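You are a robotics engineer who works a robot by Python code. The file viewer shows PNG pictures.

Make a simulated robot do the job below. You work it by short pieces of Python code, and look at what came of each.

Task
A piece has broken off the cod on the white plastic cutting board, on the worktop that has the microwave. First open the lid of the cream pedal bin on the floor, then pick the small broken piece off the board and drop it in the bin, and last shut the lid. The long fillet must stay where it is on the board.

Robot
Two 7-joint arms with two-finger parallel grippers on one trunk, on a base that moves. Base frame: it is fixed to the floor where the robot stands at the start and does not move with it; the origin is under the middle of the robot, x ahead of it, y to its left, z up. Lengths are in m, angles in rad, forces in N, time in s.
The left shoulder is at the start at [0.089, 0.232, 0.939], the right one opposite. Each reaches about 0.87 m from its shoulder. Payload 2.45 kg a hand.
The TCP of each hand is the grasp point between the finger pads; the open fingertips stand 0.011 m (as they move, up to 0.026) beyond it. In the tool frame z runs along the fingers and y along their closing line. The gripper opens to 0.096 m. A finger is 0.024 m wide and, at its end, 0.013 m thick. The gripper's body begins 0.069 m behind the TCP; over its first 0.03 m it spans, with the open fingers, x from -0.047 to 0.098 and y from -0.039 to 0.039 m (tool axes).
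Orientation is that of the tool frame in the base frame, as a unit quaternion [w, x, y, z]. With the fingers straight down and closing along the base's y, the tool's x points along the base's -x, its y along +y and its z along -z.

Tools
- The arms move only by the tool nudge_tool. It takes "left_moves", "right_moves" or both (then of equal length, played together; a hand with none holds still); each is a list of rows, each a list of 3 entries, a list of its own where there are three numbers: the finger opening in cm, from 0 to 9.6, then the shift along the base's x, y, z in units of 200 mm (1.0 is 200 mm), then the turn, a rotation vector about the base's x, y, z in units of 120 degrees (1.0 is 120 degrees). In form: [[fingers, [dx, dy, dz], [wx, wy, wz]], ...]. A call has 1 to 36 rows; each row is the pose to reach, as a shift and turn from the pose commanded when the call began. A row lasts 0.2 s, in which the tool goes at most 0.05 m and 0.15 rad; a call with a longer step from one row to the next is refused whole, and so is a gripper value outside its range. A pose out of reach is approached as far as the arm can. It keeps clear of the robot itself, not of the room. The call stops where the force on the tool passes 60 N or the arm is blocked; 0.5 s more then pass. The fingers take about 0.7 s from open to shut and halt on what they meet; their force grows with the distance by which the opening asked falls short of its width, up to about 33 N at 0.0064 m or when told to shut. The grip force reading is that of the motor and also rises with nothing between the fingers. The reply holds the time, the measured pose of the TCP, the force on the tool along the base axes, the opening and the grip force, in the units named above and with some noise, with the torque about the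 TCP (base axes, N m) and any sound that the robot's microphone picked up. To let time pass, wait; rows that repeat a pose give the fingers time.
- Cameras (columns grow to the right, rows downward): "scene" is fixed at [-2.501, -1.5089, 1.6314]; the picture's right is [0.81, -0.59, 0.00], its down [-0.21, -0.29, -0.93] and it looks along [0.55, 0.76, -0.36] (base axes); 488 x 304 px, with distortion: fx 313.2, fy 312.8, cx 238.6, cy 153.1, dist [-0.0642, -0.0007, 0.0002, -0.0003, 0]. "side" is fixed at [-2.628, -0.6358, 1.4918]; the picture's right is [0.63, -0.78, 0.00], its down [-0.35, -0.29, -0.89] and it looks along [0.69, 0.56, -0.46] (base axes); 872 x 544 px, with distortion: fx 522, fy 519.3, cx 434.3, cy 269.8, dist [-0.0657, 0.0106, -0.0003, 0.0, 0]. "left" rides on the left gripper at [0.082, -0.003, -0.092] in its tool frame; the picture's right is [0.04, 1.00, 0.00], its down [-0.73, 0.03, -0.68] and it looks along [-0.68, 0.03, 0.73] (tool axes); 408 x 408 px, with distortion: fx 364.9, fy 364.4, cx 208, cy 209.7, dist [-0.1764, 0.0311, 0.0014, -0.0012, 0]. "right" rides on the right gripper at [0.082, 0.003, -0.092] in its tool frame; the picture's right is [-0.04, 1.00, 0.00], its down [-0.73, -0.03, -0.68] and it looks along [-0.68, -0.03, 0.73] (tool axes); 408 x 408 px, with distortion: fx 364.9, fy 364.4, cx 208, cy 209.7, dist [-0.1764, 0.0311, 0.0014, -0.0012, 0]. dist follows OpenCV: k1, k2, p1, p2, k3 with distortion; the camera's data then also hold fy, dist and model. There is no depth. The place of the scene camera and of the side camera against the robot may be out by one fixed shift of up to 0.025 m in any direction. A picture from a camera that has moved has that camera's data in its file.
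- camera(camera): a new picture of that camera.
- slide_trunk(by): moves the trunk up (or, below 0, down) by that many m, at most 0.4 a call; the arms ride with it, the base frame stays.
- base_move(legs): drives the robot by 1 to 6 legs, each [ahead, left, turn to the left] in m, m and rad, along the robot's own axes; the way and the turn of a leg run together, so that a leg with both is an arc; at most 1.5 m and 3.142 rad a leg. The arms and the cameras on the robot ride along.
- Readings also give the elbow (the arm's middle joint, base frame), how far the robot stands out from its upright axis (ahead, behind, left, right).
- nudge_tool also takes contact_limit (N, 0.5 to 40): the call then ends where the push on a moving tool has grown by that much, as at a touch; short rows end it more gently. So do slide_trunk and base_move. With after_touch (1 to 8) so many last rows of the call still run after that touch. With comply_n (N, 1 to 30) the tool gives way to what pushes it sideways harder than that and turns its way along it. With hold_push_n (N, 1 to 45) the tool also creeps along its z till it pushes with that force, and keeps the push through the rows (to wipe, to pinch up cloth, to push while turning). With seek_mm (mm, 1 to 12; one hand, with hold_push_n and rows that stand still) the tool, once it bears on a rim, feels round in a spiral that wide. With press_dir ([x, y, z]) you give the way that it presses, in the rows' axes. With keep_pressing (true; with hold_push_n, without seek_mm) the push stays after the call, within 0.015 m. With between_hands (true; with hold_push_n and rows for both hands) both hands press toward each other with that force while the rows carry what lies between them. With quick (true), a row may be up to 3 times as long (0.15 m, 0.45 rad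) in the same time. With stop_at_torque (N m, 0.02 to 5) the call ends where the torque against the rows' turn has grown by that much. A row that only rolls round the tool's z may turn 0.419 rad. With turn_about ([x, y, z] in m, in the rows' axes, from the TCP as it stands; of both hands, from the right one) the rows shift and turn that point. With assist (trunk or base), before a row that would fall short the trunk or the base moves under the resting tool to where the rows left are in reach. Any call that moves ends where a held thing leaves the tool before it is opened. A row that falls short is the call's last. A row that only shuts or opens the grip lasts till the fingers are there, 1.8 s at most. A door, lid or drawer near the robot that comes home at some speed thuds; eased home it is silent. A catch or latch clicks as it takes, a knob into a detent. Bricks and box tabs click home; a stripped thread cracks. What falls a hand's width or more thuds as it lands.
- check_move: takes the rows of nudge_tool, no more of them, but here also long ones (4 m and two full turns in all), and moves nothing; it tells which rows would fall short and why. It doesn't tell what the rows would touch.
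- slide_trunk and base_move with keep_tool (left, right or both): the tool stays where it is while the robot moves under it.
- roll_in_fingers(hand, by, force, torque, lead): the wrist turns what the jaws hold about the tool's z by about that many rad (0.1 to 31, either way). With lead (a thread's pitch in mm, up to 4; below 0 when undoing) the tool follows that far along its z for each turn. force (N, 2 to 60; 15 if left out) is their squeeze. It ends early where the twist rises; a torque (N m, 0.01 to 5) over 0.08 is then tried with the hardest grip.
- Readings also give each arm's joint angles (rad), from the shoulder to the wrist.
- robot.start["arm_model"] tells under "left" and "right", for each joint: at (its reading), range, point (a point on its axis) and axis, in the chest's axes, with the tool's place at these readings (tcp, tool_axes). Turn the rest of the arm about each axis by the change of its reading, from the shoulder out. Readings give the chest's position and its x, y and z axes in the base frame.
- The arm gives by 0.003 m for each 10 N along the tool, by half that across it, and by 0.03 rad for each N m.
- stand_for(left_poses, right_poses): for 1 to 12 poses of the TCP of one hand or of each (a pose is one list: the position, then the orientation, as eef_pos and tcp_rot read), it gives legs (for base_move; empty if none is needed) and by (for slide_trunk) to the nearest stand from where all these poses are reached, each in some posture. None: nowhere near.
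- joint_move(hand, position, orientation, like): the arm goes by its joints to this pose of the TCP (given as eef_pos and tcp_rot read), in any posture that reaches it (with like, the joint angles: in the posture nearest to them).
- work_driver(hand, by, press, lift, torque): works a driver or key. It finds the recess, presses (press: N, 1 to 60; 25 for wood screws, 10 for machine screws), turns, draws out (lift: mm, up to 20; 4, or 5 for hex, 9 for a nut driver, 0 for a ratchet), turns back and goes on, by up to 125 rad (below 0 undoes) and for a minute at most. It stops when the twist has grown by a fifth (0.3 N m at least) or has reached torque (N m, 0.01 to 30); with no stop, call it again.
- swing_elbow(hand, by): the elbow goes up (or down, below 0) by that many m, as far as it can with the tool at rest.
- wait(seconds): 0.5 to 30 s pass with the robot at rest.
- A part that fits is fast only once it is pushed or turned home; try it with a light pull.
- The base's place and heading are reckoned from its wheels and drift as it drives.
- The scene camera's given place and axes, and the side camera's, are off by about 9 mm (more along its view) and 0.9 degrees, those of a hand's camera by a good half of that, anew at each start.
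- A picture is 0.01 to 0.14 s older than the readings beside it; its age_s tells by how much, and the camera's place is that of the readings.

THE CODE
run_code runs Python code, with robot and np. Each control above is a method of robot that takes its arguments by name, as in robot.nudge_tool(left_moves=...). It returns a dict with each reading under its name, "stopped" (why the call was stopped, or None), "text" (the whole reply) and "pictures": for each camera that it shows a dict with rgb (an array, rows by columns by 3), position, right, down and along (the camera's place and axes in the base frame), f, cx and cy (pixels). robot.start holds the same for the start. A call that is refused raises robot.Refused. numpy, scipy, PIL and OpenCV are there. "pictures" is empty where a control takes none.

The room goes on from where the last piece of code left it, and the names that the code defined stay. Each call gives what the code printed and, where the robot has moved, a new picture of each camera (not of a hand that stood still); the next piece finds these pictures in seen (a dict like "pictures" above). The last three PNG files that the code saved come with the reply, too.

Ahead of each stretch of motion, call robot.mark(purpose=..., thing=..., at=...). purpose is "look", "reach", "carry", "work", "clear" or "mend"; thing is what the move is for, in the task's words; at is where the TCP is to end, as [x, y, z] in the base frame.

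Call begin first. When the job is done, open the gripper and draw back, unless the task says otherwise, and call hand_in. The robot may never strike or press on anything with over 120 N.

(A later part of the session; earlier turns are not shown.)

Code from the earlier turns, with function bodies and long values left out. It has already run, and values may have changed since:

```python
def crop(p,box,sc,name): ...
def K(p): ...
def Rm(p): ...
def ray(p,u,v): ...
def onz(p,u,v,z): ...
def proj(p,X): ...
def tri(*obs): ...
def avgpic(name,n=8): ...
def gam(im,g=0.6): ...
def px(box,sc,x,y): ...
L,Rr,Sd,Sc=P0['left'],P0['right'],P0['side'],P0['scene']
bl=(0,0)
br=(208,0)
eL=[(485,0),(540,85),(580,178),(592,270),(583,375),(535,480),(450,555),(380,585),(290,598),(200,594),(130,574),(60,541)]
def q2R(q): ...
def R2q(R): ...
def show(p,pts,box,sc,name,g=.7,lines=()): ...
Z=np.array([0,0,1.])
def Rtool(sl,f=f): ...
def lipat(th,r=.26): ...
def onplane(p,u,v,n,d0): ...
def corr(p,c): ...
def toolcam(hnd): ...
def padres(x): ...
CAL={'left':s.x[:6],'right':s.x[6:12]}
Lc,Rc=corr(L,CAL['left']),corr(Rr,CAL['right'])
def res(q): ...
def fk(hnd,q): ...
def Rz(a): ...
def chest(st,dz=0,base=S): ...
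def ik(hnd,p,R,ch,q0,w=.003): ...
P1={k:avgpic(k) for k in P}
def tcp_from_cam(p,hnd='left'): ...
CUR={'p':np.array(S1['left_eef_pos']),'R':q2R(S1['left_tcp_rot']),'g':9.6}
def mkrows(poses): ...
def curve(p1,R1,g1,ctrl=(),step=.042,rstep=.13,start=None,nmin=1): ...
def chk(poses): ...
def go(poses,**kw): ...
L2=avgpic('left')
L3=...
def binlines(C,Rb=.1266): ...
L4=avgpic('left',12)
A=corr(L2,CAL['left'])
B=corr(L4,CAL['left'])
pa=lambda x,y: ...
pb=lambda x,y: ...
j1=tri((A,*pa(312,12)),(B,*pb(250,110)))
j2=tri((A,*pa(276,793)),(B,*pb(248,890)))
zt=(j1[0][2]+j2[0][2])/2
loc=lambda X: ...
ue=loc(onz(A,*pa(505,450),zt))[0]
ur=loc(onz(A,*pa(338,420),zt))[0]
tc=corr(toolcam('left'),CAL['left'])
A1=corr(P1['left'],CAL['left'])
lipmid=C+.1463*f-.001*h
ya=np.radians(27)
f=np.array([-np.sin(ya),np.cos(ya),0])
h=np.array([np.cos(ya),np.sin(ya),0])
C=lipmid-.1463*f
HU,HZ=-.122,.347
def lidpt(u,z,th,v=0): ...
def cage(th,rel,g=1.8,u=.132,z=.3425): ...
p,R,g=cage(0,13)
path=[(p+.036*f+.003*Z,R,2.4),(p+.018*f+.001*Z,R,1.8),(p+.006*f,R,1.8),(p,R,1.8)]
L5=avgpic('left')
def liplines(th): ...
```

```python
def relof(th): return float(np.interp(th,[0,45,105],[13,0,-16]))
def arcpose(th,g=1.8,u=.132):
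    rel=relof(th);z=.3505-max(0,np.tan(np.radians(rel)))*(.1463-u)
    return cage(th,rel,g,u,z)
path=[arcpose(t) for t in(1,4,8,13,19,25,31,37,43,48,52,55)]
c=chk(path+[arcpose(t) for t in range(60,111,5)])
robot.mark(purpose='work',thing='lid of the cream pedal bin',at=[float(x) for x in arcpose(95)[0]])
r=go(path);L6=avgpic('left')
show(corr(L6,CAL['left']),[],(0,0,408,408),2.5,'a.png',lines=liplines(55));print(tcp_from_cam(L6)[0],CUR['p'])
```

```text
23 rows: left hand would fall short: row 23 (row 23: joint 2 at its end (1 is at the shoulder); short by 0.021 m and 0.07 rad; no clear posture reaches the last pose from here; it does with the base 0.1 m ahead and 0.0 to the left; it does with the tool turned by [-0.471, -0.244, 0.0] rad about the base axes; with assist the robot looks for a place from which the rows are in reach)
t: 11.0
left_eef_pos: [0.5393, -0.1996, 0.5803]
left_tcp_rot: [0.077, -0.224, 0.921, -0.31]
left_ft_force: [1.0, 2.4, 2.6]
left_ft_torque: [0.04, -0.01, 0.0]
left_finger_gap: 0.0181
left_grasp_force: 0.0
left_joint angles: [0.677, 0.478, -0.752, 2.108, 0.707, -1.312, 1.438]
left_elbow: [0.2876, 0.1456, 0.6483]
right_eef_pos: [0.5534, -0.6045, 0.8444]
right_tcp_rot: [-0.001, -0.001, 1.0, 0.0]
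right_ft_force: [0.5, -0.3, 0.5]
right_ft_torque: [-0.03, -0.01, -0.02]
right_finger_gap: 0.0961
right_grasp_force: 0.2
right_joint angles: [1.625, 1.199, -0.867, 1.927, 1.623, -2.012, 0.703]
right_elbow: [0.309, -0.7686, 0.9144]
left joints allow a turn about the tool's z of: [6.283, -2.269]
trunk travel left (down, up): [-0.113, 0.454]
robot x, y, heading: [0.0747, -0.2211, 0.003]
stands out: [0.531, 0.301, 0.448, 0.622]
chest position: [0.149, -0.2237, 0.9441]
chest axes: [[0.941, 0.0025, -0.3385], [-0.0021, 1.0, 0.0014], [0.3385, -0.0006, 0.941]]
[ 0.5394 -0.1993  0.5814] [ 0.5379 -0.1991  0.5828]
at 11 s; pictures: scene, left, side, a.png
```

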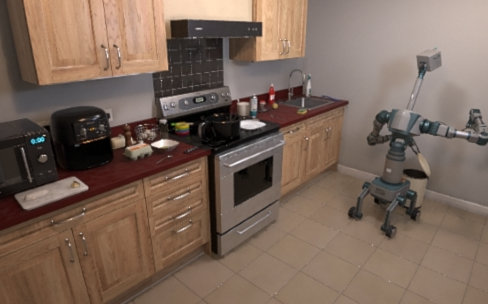

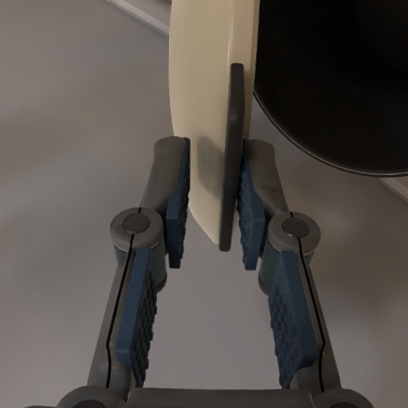

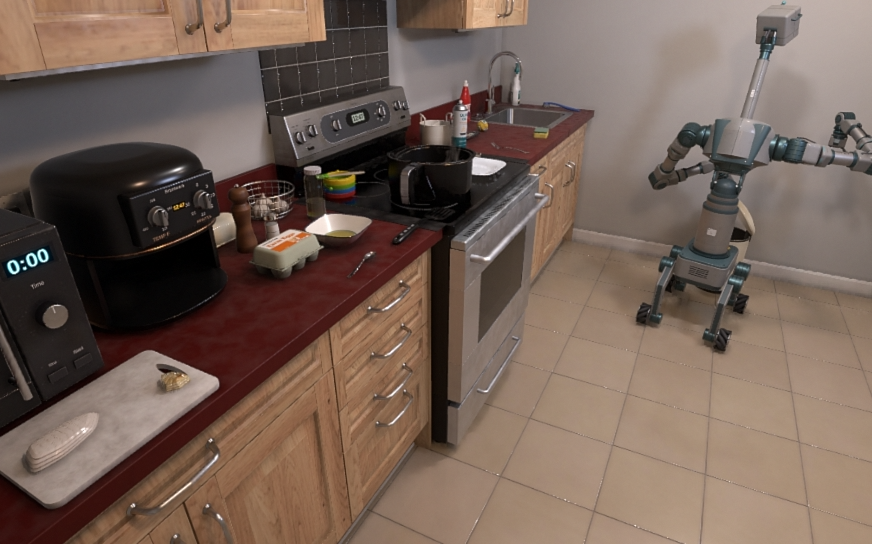

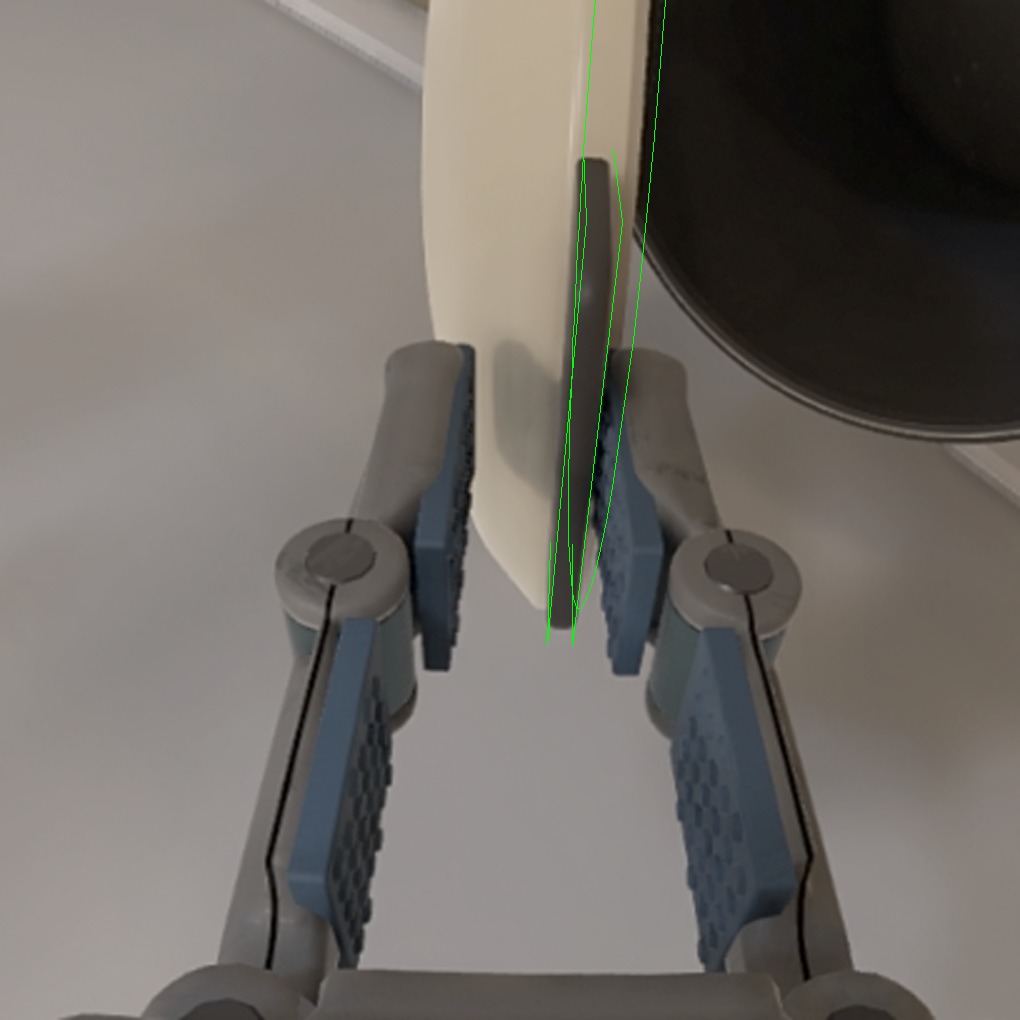

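```python
def brief(r): print({k:r[k] for k in('stopped','t','left_eef_pos','left_ft_force','left_finger_gap','left_grasp_force','left_joint angles','left_elbow')})
r=go([arcpose(t) for t in(58,63,68,72,75)]);L7=avgpic('left')
show(corr(L7,CAL['left']),[],(0,0,408,408),2,'a.png',lines=liplines(75)+liplines(0)[:1])
r=go([arcpose(t) for t in range(78,103,3)],contact_limit=1.8);L8=avgpic('left')
def angle_now(p):
    ts=np.arange(0,120,.25);d=[np.linalg.norm(arcpose(t)[0]-p) for t in ts];return ts[np.argmin(d)],min(d)
th,e=angle_now(tcp_from_cam(L8)[0]);print(th,e)
show(corr(L8,CAL['left']),[],(0,0,408,408),2.5,'b.png',lines=liplines(th)+liplines(0)[:1])
crop(gam(avgpic('scene')['rgb'],.8),(370,120,460,220),9,'c.png')
```

```text
t: 12.9
left_eef_pos: [0.5785, -0.2763, 0.6191]
left_tcp_rot: [0.049, -0.228, 0.953, -0.192]
left_ft_force: [0.0, -0.3, 1.0]
left_ft_torque: [-0.02, 0.03, -0.01]
left_finger_gap: 0.0181
left_grasp_force: 0.0
left_joint angles: [0.99, 0.162, -0.878, 1.847, 0.672, -1.679, 1.559]
left_elbow: [0.3864, 0.0439, 0.6774]
right_eef_pos: [0.5535, -0.6046, 0.8444]
right_tcp_rot: [-0.001, -0.001, 1.0, 0.0]
right_ft_force: [-0.4, 0.7, 1.4]
right_ft_torque: [0.0, -0.03, -0.03]
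right_finger_gap: 0.0961
right_grasp_force: 0.0
right_joint angles: [1.627, 1.197, -0.867, 1.929, 1.623, -2.014, 0.707]
right_elbow: [0.309, -0.7686, 0.9144]
left joints allow a turn about the tool's z of: [5.061, -2.094]
trunk travel left (down, up): [-0.113, 0.454]
robot x, y, heading: [0.0747, -0.2211, 0.003]
stands out: [0.537, 0.3, 0.332, 0.623]
chest position: [0.1511, -0.2257, 0.9439]
chest axes: [[0.9407, 0.0027, -0.3391], [-0.0019, 1.0, 0.0025], [0.3391, -0.0017, 0.9407]]
t: 14.1
left_eef_pos: [0.5811, -0.2843, 0.6202]
left_tcp_rot: [0.047, -0.229, 0.955, -0.181]
left_ft_force: [-0.5, -0.1, 0.6]
left_ft_torque: [0.02, -0.01, 0.01]
left_finger_gap: 0.0181
left_grasp_force: 0.1
left_joint angles: [1.012, 0.134, -0.885, 1.81, 0.672, -1.698, 1.56]
left_elbow: [0.393, 0.0316, 0.6823]
right_eef_pos: [0.5534, -0.6048, 0.8443]
right_tcp_rot: [-0.001, -0.001, 1.0, 0.0]
right_ft_force: [-0.4, 0.5, 0.1]
right_ft_torque: [-0.02, 0.02, -0.01]
right_finger_gap: 0.0961
right_grasp_force: 0.0
right_joint angles: [1.627, 1.197, -0.867, 1.929, 1.623, -2.014, 0.707]
right_elbow: [0.309, -0.7686, 0.9144]
left joints allow a turn about the tool's z of: [5.061, -1.92]
trunk travel left (down, up): [-0.112, 0.454]
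robot x, y, heading: [0.0747, -0.2211, 0.003]
stands out: [0.541, 0.3, 0.322, 0.623]
chest position: [0.1511, -0.2259, 0.9439]
chest axes: [[0.9407, 0.0028, -0.3391], [-0.002, 1.0, 0.0026], [0.3391, -0.0018, 0.9407]]
stopped in row 1 (left hand): the force on the tool changed by as much as was asked; the commanded pose now lies on the row's line, as far along as the tool got
OFF/STOP stopped in row 1 (left hand): the force on the tool changed by as much as was asked; the commanded pose now lies on the row's line, as far along as the tool got
76.5 0.0019562260065370527
at 14 s; pictures: scene, left, side, a.png, b.png, c.png
```

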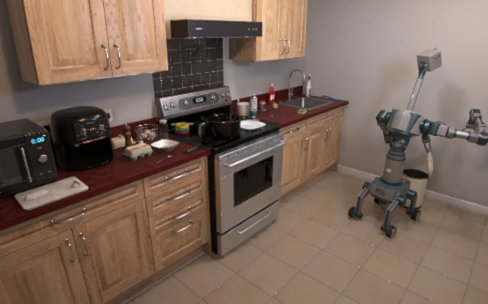

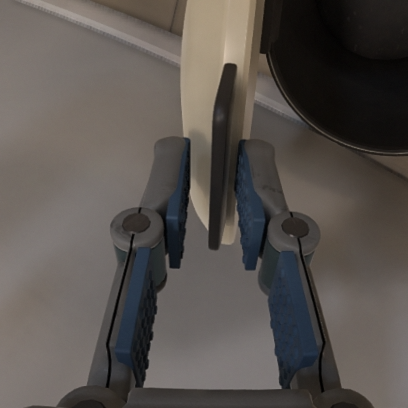

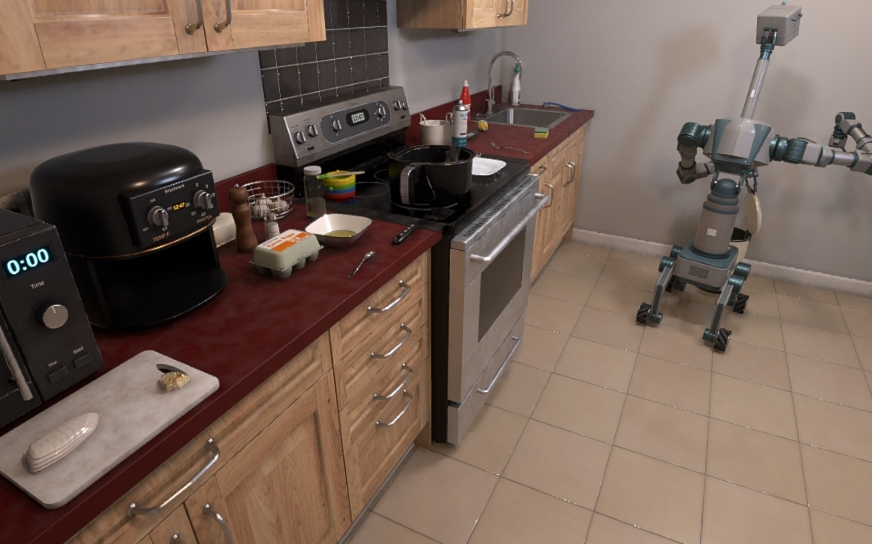

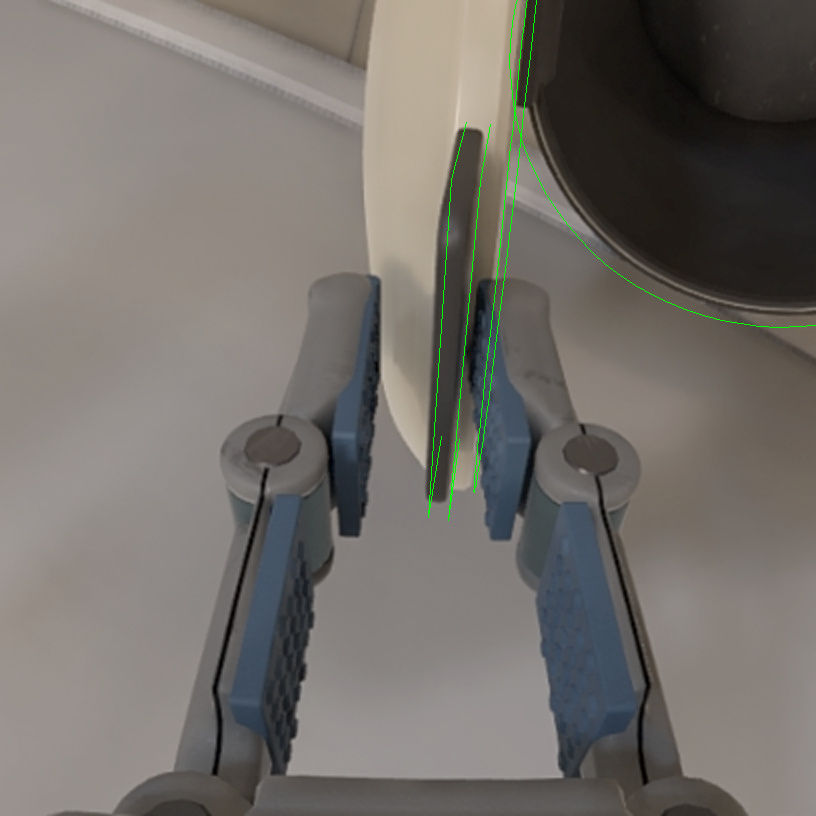

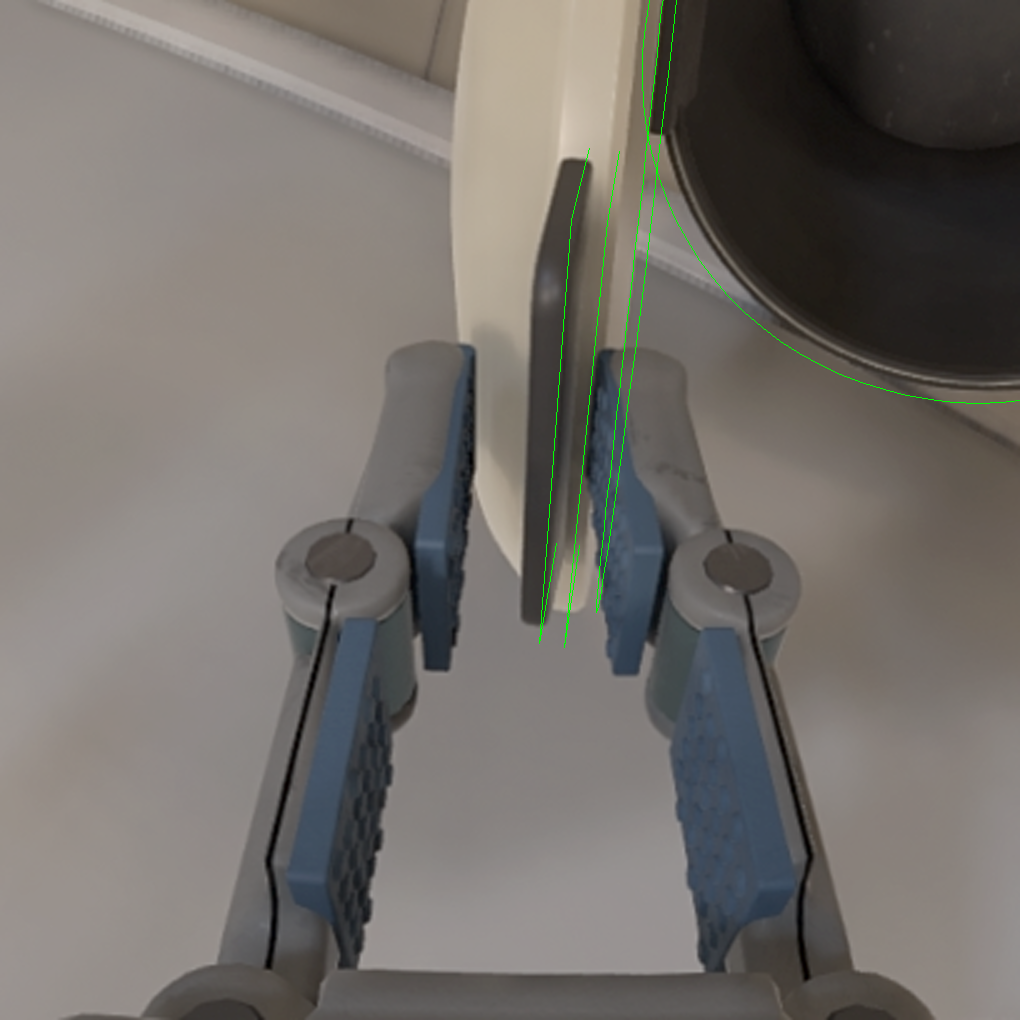

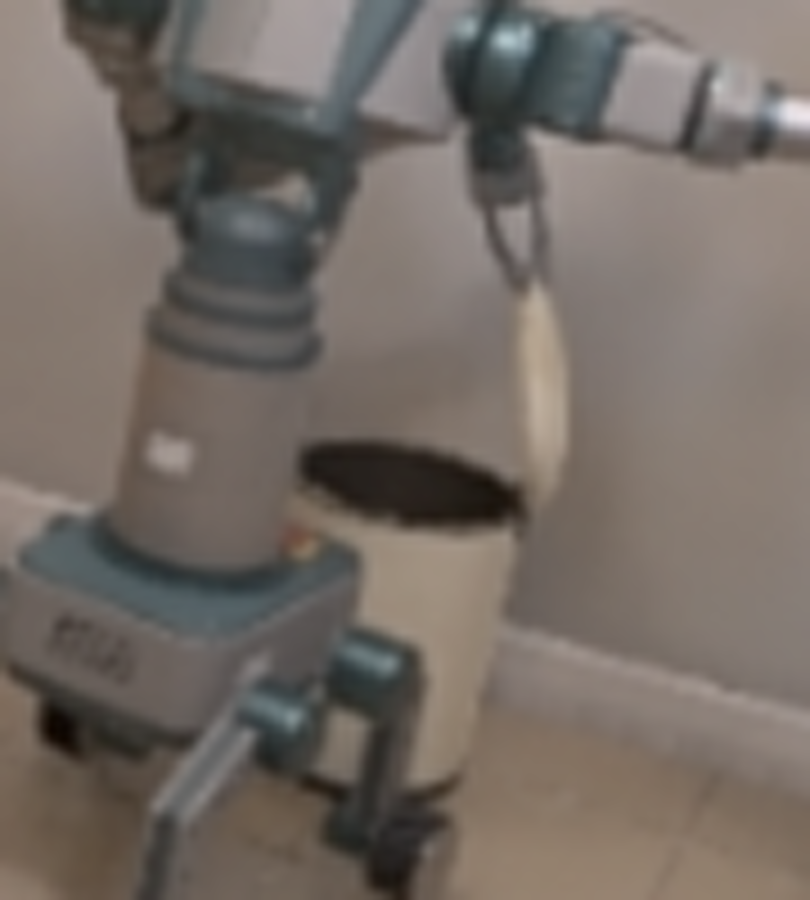

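```python
CUR['p'],CUR['R']=tcp_from_cam(L8)
r=go([arcpose(t) for t in(79,82,85,88,91)],contact_limit=4);L9=avgpic('left')
th,e=angle_now(tcp_from_cam(L9)[0]);print(th,e)
show(corr(L9,CAL['left']),[],(0,0,408,408),2.5,'b.png',lines=liplines(th)+liplines(0)[:1])
crop(gam(avgpic('scene')['rgb'],.8),(370,120,460,220),9,'c.png')
```

```text
t: 17.4
left_eef_pos: [0.6104, -0.3469, 0.6271]
left_tcp_rot: [0.024, -0.232, 0.968, -0.097]
left_ft_force: [0.5, 1.1, 0.4]
left_ft_torque: [-0.01, 0.01, -0.01]
left_finger_gap: 0.0181
left_grasp_force: 0.1
left_joint angles: [1.189, -0.106, -0.935, 1.431, 0.665, -1.782, 1.552]
left_elbow: [0.4305, -0.0514, 0.7289]
right_eef_pos: [0.5535, -0.6047, 0.8443]
right_tcp_rot: [-0.001, -0.001, 1.0, 0.0]
right_ft_force: [-0.1, 0.0, -0.1]
right_ft_torque: [-0.01, 0.02, 0.0]
right_finger_gap: 0.0961
right_grasp_force: 0.1
right_joint angles: [1.628, 1.197, -0.867, 1.93, 1.625, -2.016, 0.709]
right_elbow: [0.3123, -0.7664, 0.917]
left joints allow a turn about the tool's z of: [4.887, -1.745]
trunk travel left (down, up): [-0.112, 0.454]
robot x, y, heading: [0.0747, -0.2211, 0.003]
stands out: [0.577, 0.3, 0.291, 0.623]
chest position: [0.1499, -0.2255, 0.9446]
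chest axes: [[0.9407, 0.003, -0.3393], [-0.002, 1.0, 0.0031], [0.3393, -0.0022, 0.9407]]
91.0 0.0016847738170331103
at 17 s; pictures: scene, left, side, b.png, c.png
```

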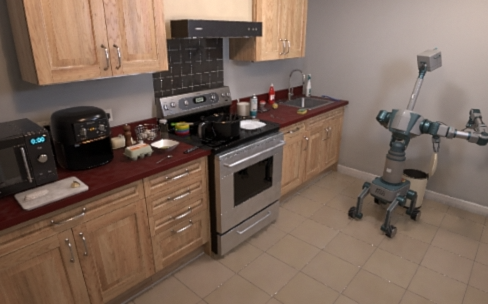

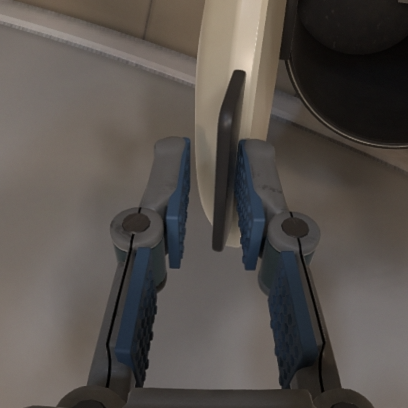

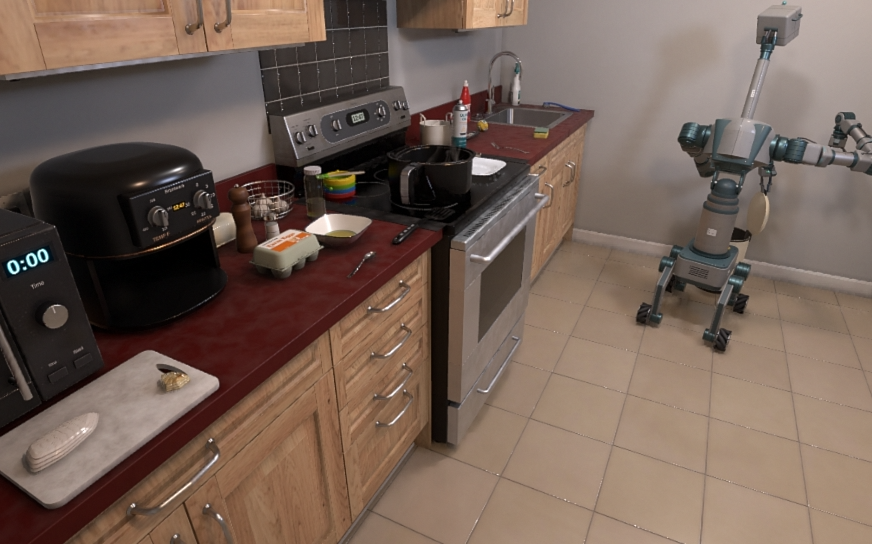

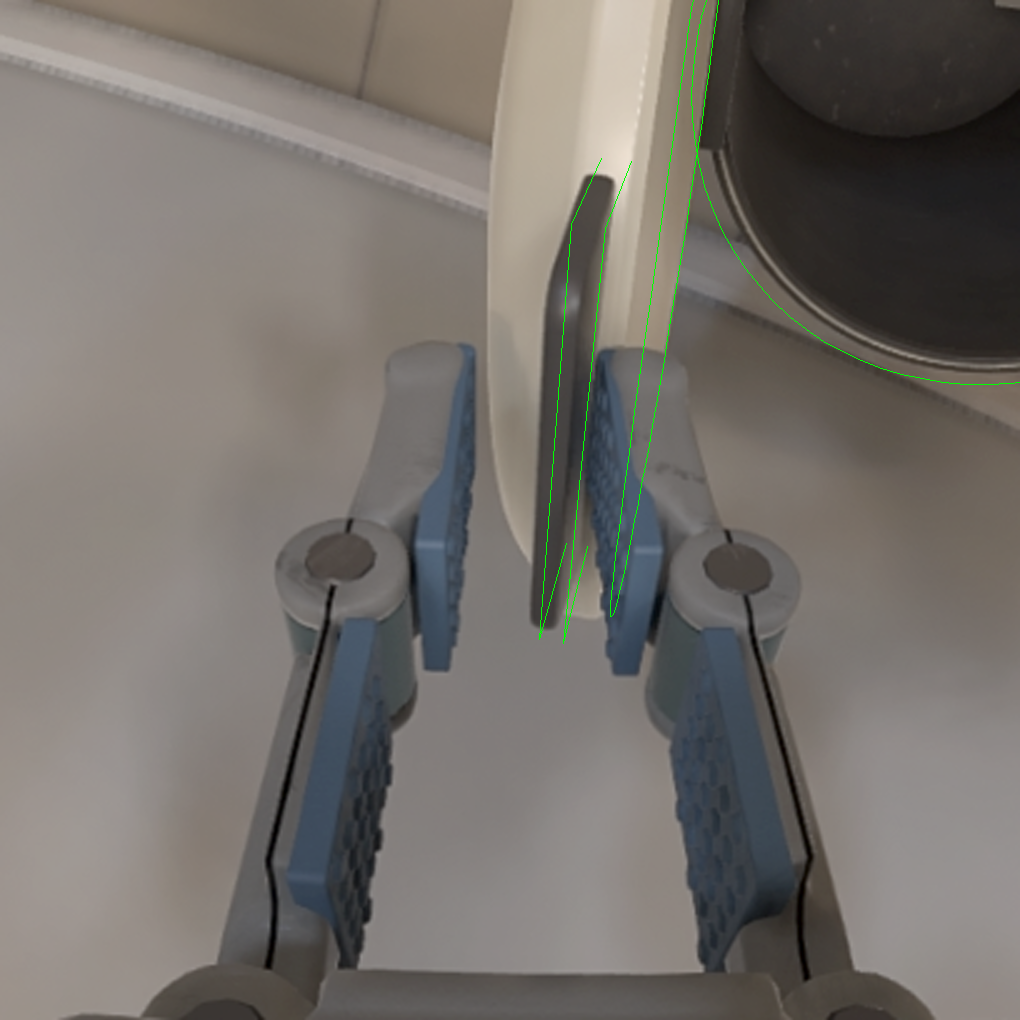

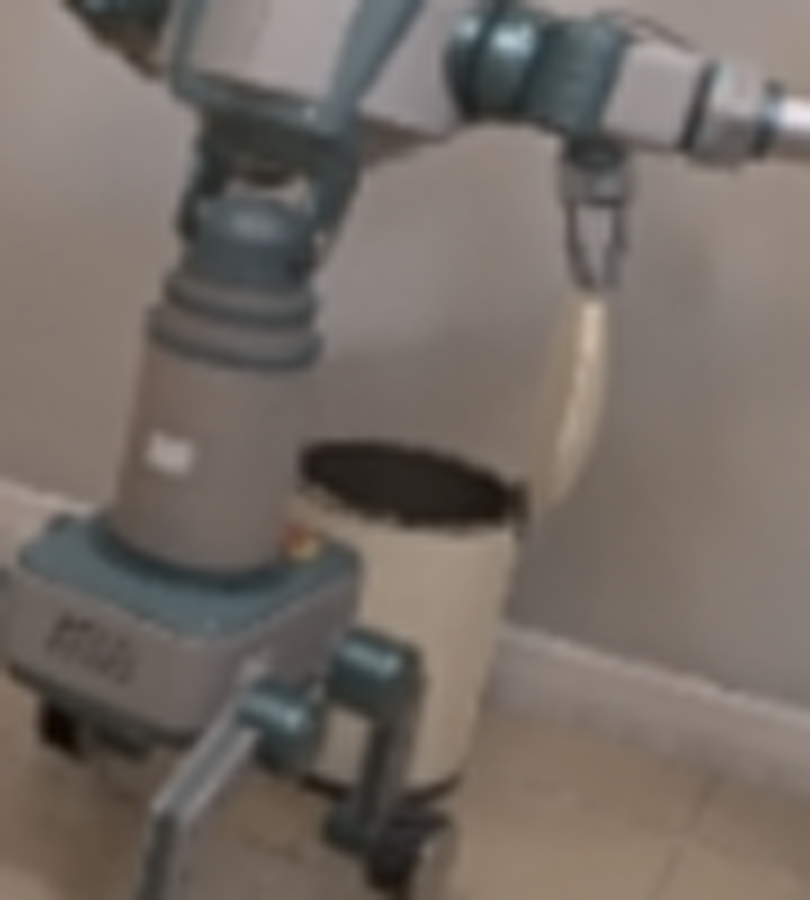

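```python
sb=lambda x,y:px((0,320),4,x,y);cb=lambda x,y:px((0,150),8,x,y);cw=lambda x,y:px((0,0),2.5,x,y)
U=np.array([np.cos(np.radians(12)),np.sin(np.radians(12)),0]);N=np.cross(Z,U)
pairs={'board FR':(sb(874,240),cb(708,295)),'board BR':(sb(598,121),cb(586,211)),'board FL':(sb(195,738),cb(205,472)),'handleR':(sb(842,484),cb(673,470)),'handleL':(sb(530,743),cb(418,570)),
'mw corner':(sb(416,183),cb(465,225)),'mw knob':((55,316),cb(345,66)),'mw handle':(sb(113,315),cb(247,255)),'mw top':((55,226),cw(119,327)),'counter end':((442,231),cw(527,376)),'oven handleL':((487,261),cw(574,416)),'oven handleR':((547,198),cw(711,355)),'counter far':((594,110),cw(870,252)),'stove foot':((455,444),cw(552,641)),'piece':(sb(700,245),cb(603,277))}
for k,(a,b) in pairs.items():
    X,e=tri((Sd,*a),(Sc,*b));print(k,X,round(e[0],4),'u,n',round(X@U,3),round(X@N,3))
pc=lambda x,y:px((135,345),12,x,y)
for xy in((385,557),(520,528),(660,430),(300,450)):print(onz(Sd,*pc(*xy),.865))
for xy in((375,478),(315,370),(450,325),(640,375)):print(onz(Sd,*pc(*xy),.88))
```

```text
board FR [-2.2915  0.1534  0.8778] 0.0046 u,n -2.21 0.626
board BR [-2.3358  0.3403  0.8816] 0.0031 u,n -2.214 0.819
board FL [-2.5972  0.0896  0.8751] 0.008 u,n -2.522 0.628
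handleR [-2.3361  0.1492  0.7603] 0.0055 u,n -2.254 0.632
handleL [-2.4996  0.1155  0.7587] 0.0066 u,n -2.421 0.633
mw corner [-2.4153  0.3605  0.8821] 0.006 u,n -2.288 0.855
mw knob [-2.4636  0.3573  1.0172] 0.0035 u,n -2.336 0.862
mw handle [-2.5504  0.3031  0.9192] 0.0067 u,n -2.432 0.827
mw top [-2.4074  0.4158  1.1513] 0.0009 u,n -2.268 0.907
counter end [-1.4391  0.3011  0.857 ] 0.0022 u,n -1.345 0.594
oven handleL [-1.3619  0.1783  0.7583] 0.0003 u,n -1.295 0.458
oven handleR [-0.6963  0.3211  0.7645] 0.0045 u,n -0.614 0.459
counter far [0.834  0.7954 0.8733] 0.0017 u,n 0.981 0.605
stove foot [-1.4108  0.25   -0.052 ] 0.0008 u,n -1.328 0.538
piece [-2.3488  0.2021  0.8864] 0.0061 u,n -2.255 0.686
[-2.3695  0.2086  0.865 ]
[-2.3525  0.1991  0.865 ]
[-2.3262  0.2047  0.865 ]
[-2.366  0.244  0.865]
[-2.3679  0.2075  0.88  ]
[-2.3615  0.2403  0.88  ]
[-2.342   0.2349  0.88  ]
[-2.3286  0.1997  0.88  ]
at 17 s; pictures: none, as the robot has not moved
```

```python
X,e=tri((Sd,326,40),(Sc,*cw(421,175)));print('upper cab',X@U,X@N,X[2],e)
OPEN_POSE=(CUR['p'].copy(),CUR['R'].copy());S9=r
Rdown=np.diag([-1.,1,-1])
p0=CUR['p'];R0=CUR['R']
first=[(p0+[0,0,.012]+.003*f,R0,1.8),(p0+[0,0,.04]+.007*f,R0,1.8)]
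tgt=np.array([.0747+.45,-.2211+.15,.75])
path=first+curve(tgt,Rdown,7,ctrl=[p0+[0,0,.12]+.03*f],start=first[-1])
c=chk(path)
if 'every row' in c['text']:
    robot.mark(purpose='clear',thing='lid of the cream pedal bin',at=[float(x) for x in tgt])
    r=go(path);L10=avgpic('left');R10=avgpic('right');Sd10=avgpic('side');Sc10=avgpic('scene');S10=r
    show(corr(L10,CAL['left']),[],(0,0,408,408),2.5,'b.png',lines=liplines(91.5)+liplines(0)[:1])
```

```text
upper cab -1.4185706557571363 0.9287402200306694 1.4063439249727887 [0.004142024358235083, 0.0041420243582351]
10 rows: every row is in reach
t: 20.5
left_eef_pos: [0.5236, -0.0706, 0.7476]
left_tcp_rot: [-0.001, -0.002, 1.0, -0.003]
left_ft_force: [0.7, -0.2, 0.5]
left_ft_torque: [0.0, -0.04, 0.05]
left_finger_gap: 0.0698
left_grasp_force: 0.1
left_joint angles: [1.74, 0.78, -1.311, 2.162, 1.545, -1.747, 1.365]
left_elbow: [0.4257, 0.2322, 0.8994]
right_eef_pos: [0.5535, -0.6047, 0.8443]
right_tcp_rot: [-0.001, -0.001, 1.0, 0.0]
right_ft_force: [0.3, -0.8, 0.3]
right_ft_torque: [0.01, 0.02, 0.01]
right_finger_gap: 0.0961
right_grasp_force: 0.1
right_joint angles: [1.627, 1.201, -0.866, 1.927, 1.625, -2.012, 0.703]
right_elbow: [0.3115, -0.7631, 0.9164]
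left joints allow a turn about the tool's z of: [4.363, -1.571]
trunk travel left (down, up): [-0.112, 0.454]
robot x, y, heading: [0.0747, -0.2211, 0.003]
stands out: [0.531, 0.301, 0.523, 0.622]
chest position: [0.1499, -0.2246, 0.9446]
chest axes: [[0.9405, 0.0023, -0.3399], [-0.0021, 1.0, 0.0011], [0.3399, -0.0004, 0.9405]]
at 21 s; pictures: scene, left, side, b.png
```

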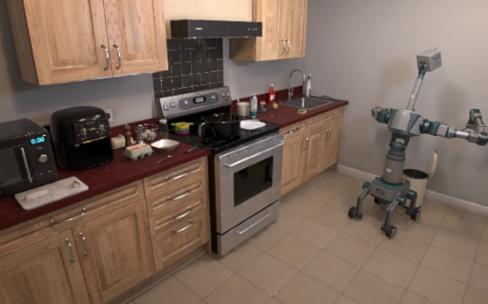

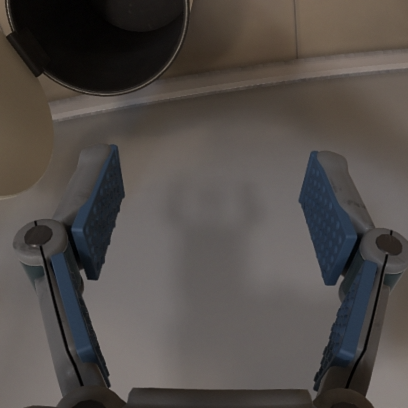

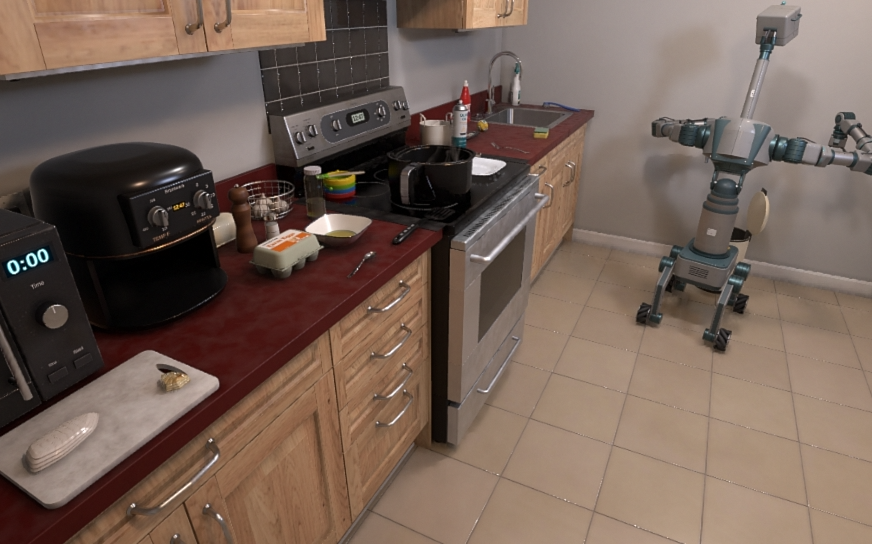

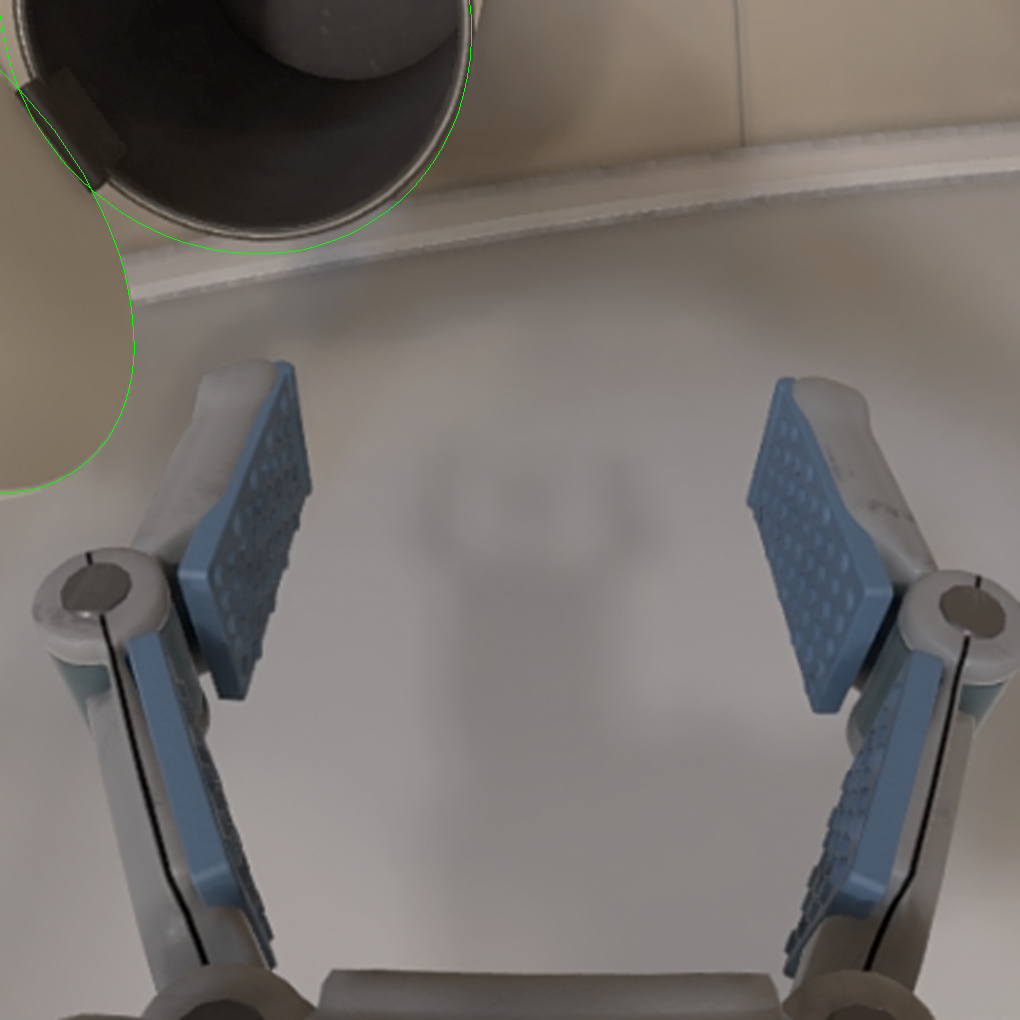

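```python
robot.mark(purpose='reach',thing='small broken piece of cod',at=[-2.35,0.215,0.90])
r=robot.slide_trunk(by=0.33);print(r['text'])
def leg(a,b):
    th=b[2]-a[2];d=Rz(-a[2])[:2,:2]@(np.array(b[:2])-a[:2])
    V=np.eye(2) if abs(th)<1e-6 else np.array([[np.sin(th),-(1-np.cos(th))],[1-np.cos(th),np.sin(th)]])/th
    v=np.linalg.solve(V,d);return [float(v[0]),float(v[1]),float(th)]
def room(u,n,deg): p=u*U+n*N;return np.array([p[0],p[1],np.radians(deg)])
def sweep(a,legs,pts):
    a=np.array(a,float);out=[]
    for l in legs:
        for i in range(100):
            a[:2]+=Rz(a[2]+l[2]/200)[:2,:2]@np.array(l[:2])/100;a[2]+=l[2]/100
            if i%20==19:
                W=np.array([Rz(a[2])[:2,:2]@p+a[:2] for p in pts]);print(np.round(np.c_[W@U[:2],W@N[:2]],2).tolist())
    return a
a=np.array(r['robot x, y, heading']);w1=room(-.72,-.3,102);w2=room(-2.095,.16,102)
legs=[leg(a,w1),leg(w1,w2)];print(legs)
print(sweep(a,legs,np.array([[0,0],[.29,.25],[.29,-.25],[.35,.53],[.53,-.43],[.24,-.63]])))
```

```text
t: 25.1
left_eef_pos: [0.5246, -0.0722, 1.0793]
left_tcp_rot: [0.0, -0.001, 1.0, -0.002]
left_ft_force: [-0.2, 0.8, -0.5]
left_ft_torque: [-0.01, 0.02, 0.02]
left_finger_gap: 0.0698
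left_grasp_force: 0.1
left_joint angles: [1.265, 0.66, -1.138, 1.916, 1.408, -1.864, 1.176]
left_elbow: [0.3754, 0.2006, 1.198]
right_eef_pos: [0.5529, -0.6053, 1.1725]
right_tcp_rot: [0.001, -0.001, 1.0, 0.0]
right_ft_force: [0.0, 0.1, -0.6]
right_ft_torque: [-0.04, -0.04, -0.03]
right_finger_gap: 0.0961
right_grasp_force: 0.1
right_joint angles: [1.353, 1.04, -0.942, 1.679, 1.491, -2.007, 0.585]
right_elbow: [0.2925, -0.7382, 1.2492]
trunk travel left (down, up): [-0.442, 0.124]
robot x, y, heading: [0.0747, -0.2211, 0.003]
stands out: [0.531, 0.302, 0.494, 0.595]
chest position: [0.0817, -0.2232, 1.2744]
chest axes: [[0.9999, 0.002, -0.012], [-0.002, 1.0, 0.0012], [0.012, -0.0012, 0.9999]]
[[-0.7131120301197224, 0.47865006432548735, 1.7772358370342163], [0.4599999999999999, 1.3750000000000002, 0.0]]
[[-0.11, -0.13], [0.14, 0.16], [0.21, -0.34], [0.16, 0.44], [0.48, -0.48], [0.22, -0.72]]
[[-0.28, -0.09], [-0.14, 0.27], [0.1, -0.17], [-0.23, 0.55], [0.39, -0.21], [0.24, -0.52]]
[[-0.45, -0.1], [-0.45, 0.28], [-0.07, -0.05], [-0.62, 0.51], [0.22, 0.02], [0.19, -0.33]]
[[-0.6, -0.18], [-0.73, 0.18], [-0.27, 0.01], [-0.98, 0.34], [-0.01, 0.17], [0.07, -0.17]]
[[-0.72, -0.3], [-0.97, -0.01], [-0.47, -0.01], [-1.25, 0.05], [-0.29, 0.23], [-0.09, -0.06]]
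[[-1.0, -0.21], [-1.25, 0.08], [-0.75, 0.08], [-1.53, 0.14], [-0.57, 0.32], [-0.37, 0.03]]
[[-1.27, -0.12], [-1.52, 0.17], [-1.02, 0.17], [-1.8, 0.23], [-0.84, 0.41], [-0.64, 0.12]]
[[-1.55, -0.02], [-1.8, 0.27], [-1.3, 0.27], [-2.08, 0.33], [-1.12, 0.51], [-0.92, 0.22]]
[[-1.82, 0.07], [-2.07, 0.36], [-1.57, 0.36], [-2.35, 0.42], [-1.39, 0.6], [-1.19, 0.31]]
[[-2.1, 0.16], [-2.35, 0.45], [-1.85, 0.45], [-2.63, 0.51], [-1.67, 0.69], [-1.47, 0.4]]
[-2.0825 -0.2791  1.7802]
at 25 s; pictures: scene, right, left, side
```

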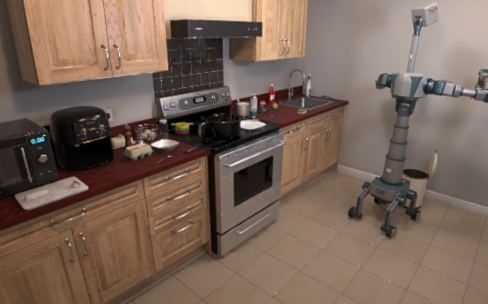

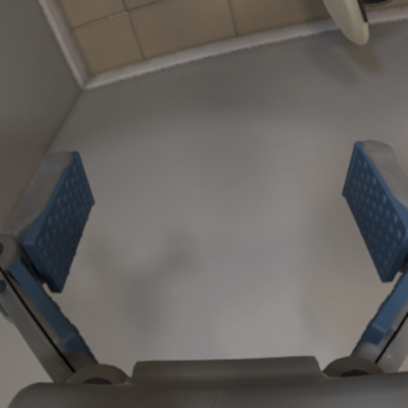

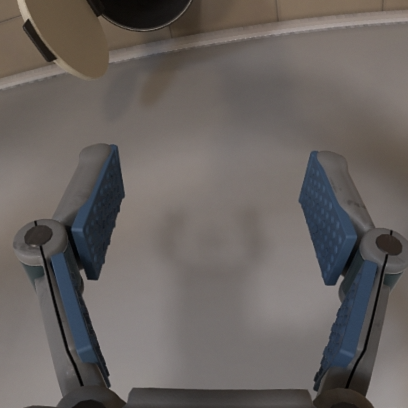

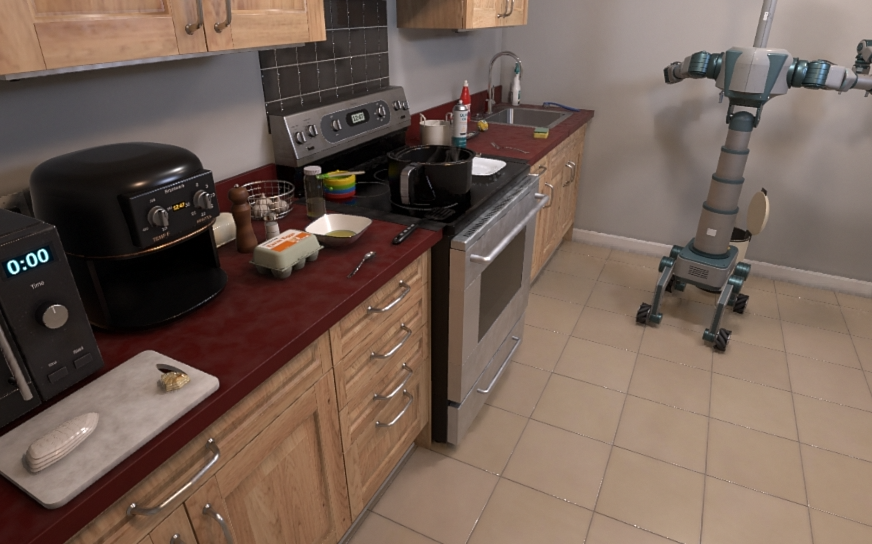

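```python
Sd11=avgpic('side');S11=r
r=robot.base_move(legs=[legs[0]]);print(r['text']);S12=r;Sd12=avgpic('side');L12=avgpic('left')
def wheels(st): return [Rz(st[2])@np.array([x,y,.05])+[st[0],st[1],0] for x in(-.215,.21) for y in(-.2,.2)]
show(Sd12,wheels(r['robot x, y, heading'])+[r['left_eef_pos'],r['right_eef_pos']],(400,0,872,544),2,'a.png')
show(corr(L12,CAL['left']),[[-1.3619,.1783,.7583],[-.6963,.3211,.7645],[-1.4391,.3011,.857]],(0,0,408,408),2,'b.png')
```

```text
t: 30.3
left_eef_pos: [-0.8721, -0.0563, 1.0784]
left_tcp_rot: [0.0, 0.779, -0.627, 0.001]
left_ft_force: [-0.7, 0.3, -0.5]
left_ft_torque: [-0.02, 0.0, 0.0]
left_finger_gap: 0.0698
left_grasp_force: 0.0
left_joint angles: [1.265, 0.66, -1.138, 1.915, 1.41, -1.866, 1.178]
left_elbow: [-1.1074, -0.257, 1.1997]
right_eef_pos: [-0.3583, 0.0848, 1.1742]
right_tcp_rot: [0.0, 0.779, -0.627, 0.0]
right_ft_force: [-0.6, 0.4, 0.0]
right_ft_torque: [0.0, -0.01, -0.01]
right_finger_gap: 0.0961
right_grasp_force: 0.0
right_joint angles: [1.354, 1.038, -0.942, 1.676, 1.492, -2.011, 0.583]
right_elbow: [-0.1727, -0.1414, 1.2499]
trunk travel left (down, up): [-0.443, 0.124]
robot x, y, heading: [-0.6311, -0.462, 1.786]
stands out: [0.531, 0.31, 0.494, 0.595]
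chest position: [-0.6309, -0.4567, 1.2739]
chest axes: [[-0.2121, 0.9772, -0.0117], [-0.9772, -0.2121, 0.0013], [-0.0012, 0.0118, 0.9999]]
cut short: leg 1
at 30 s; pictures: scene, right, left, side, a.png, b.png
```

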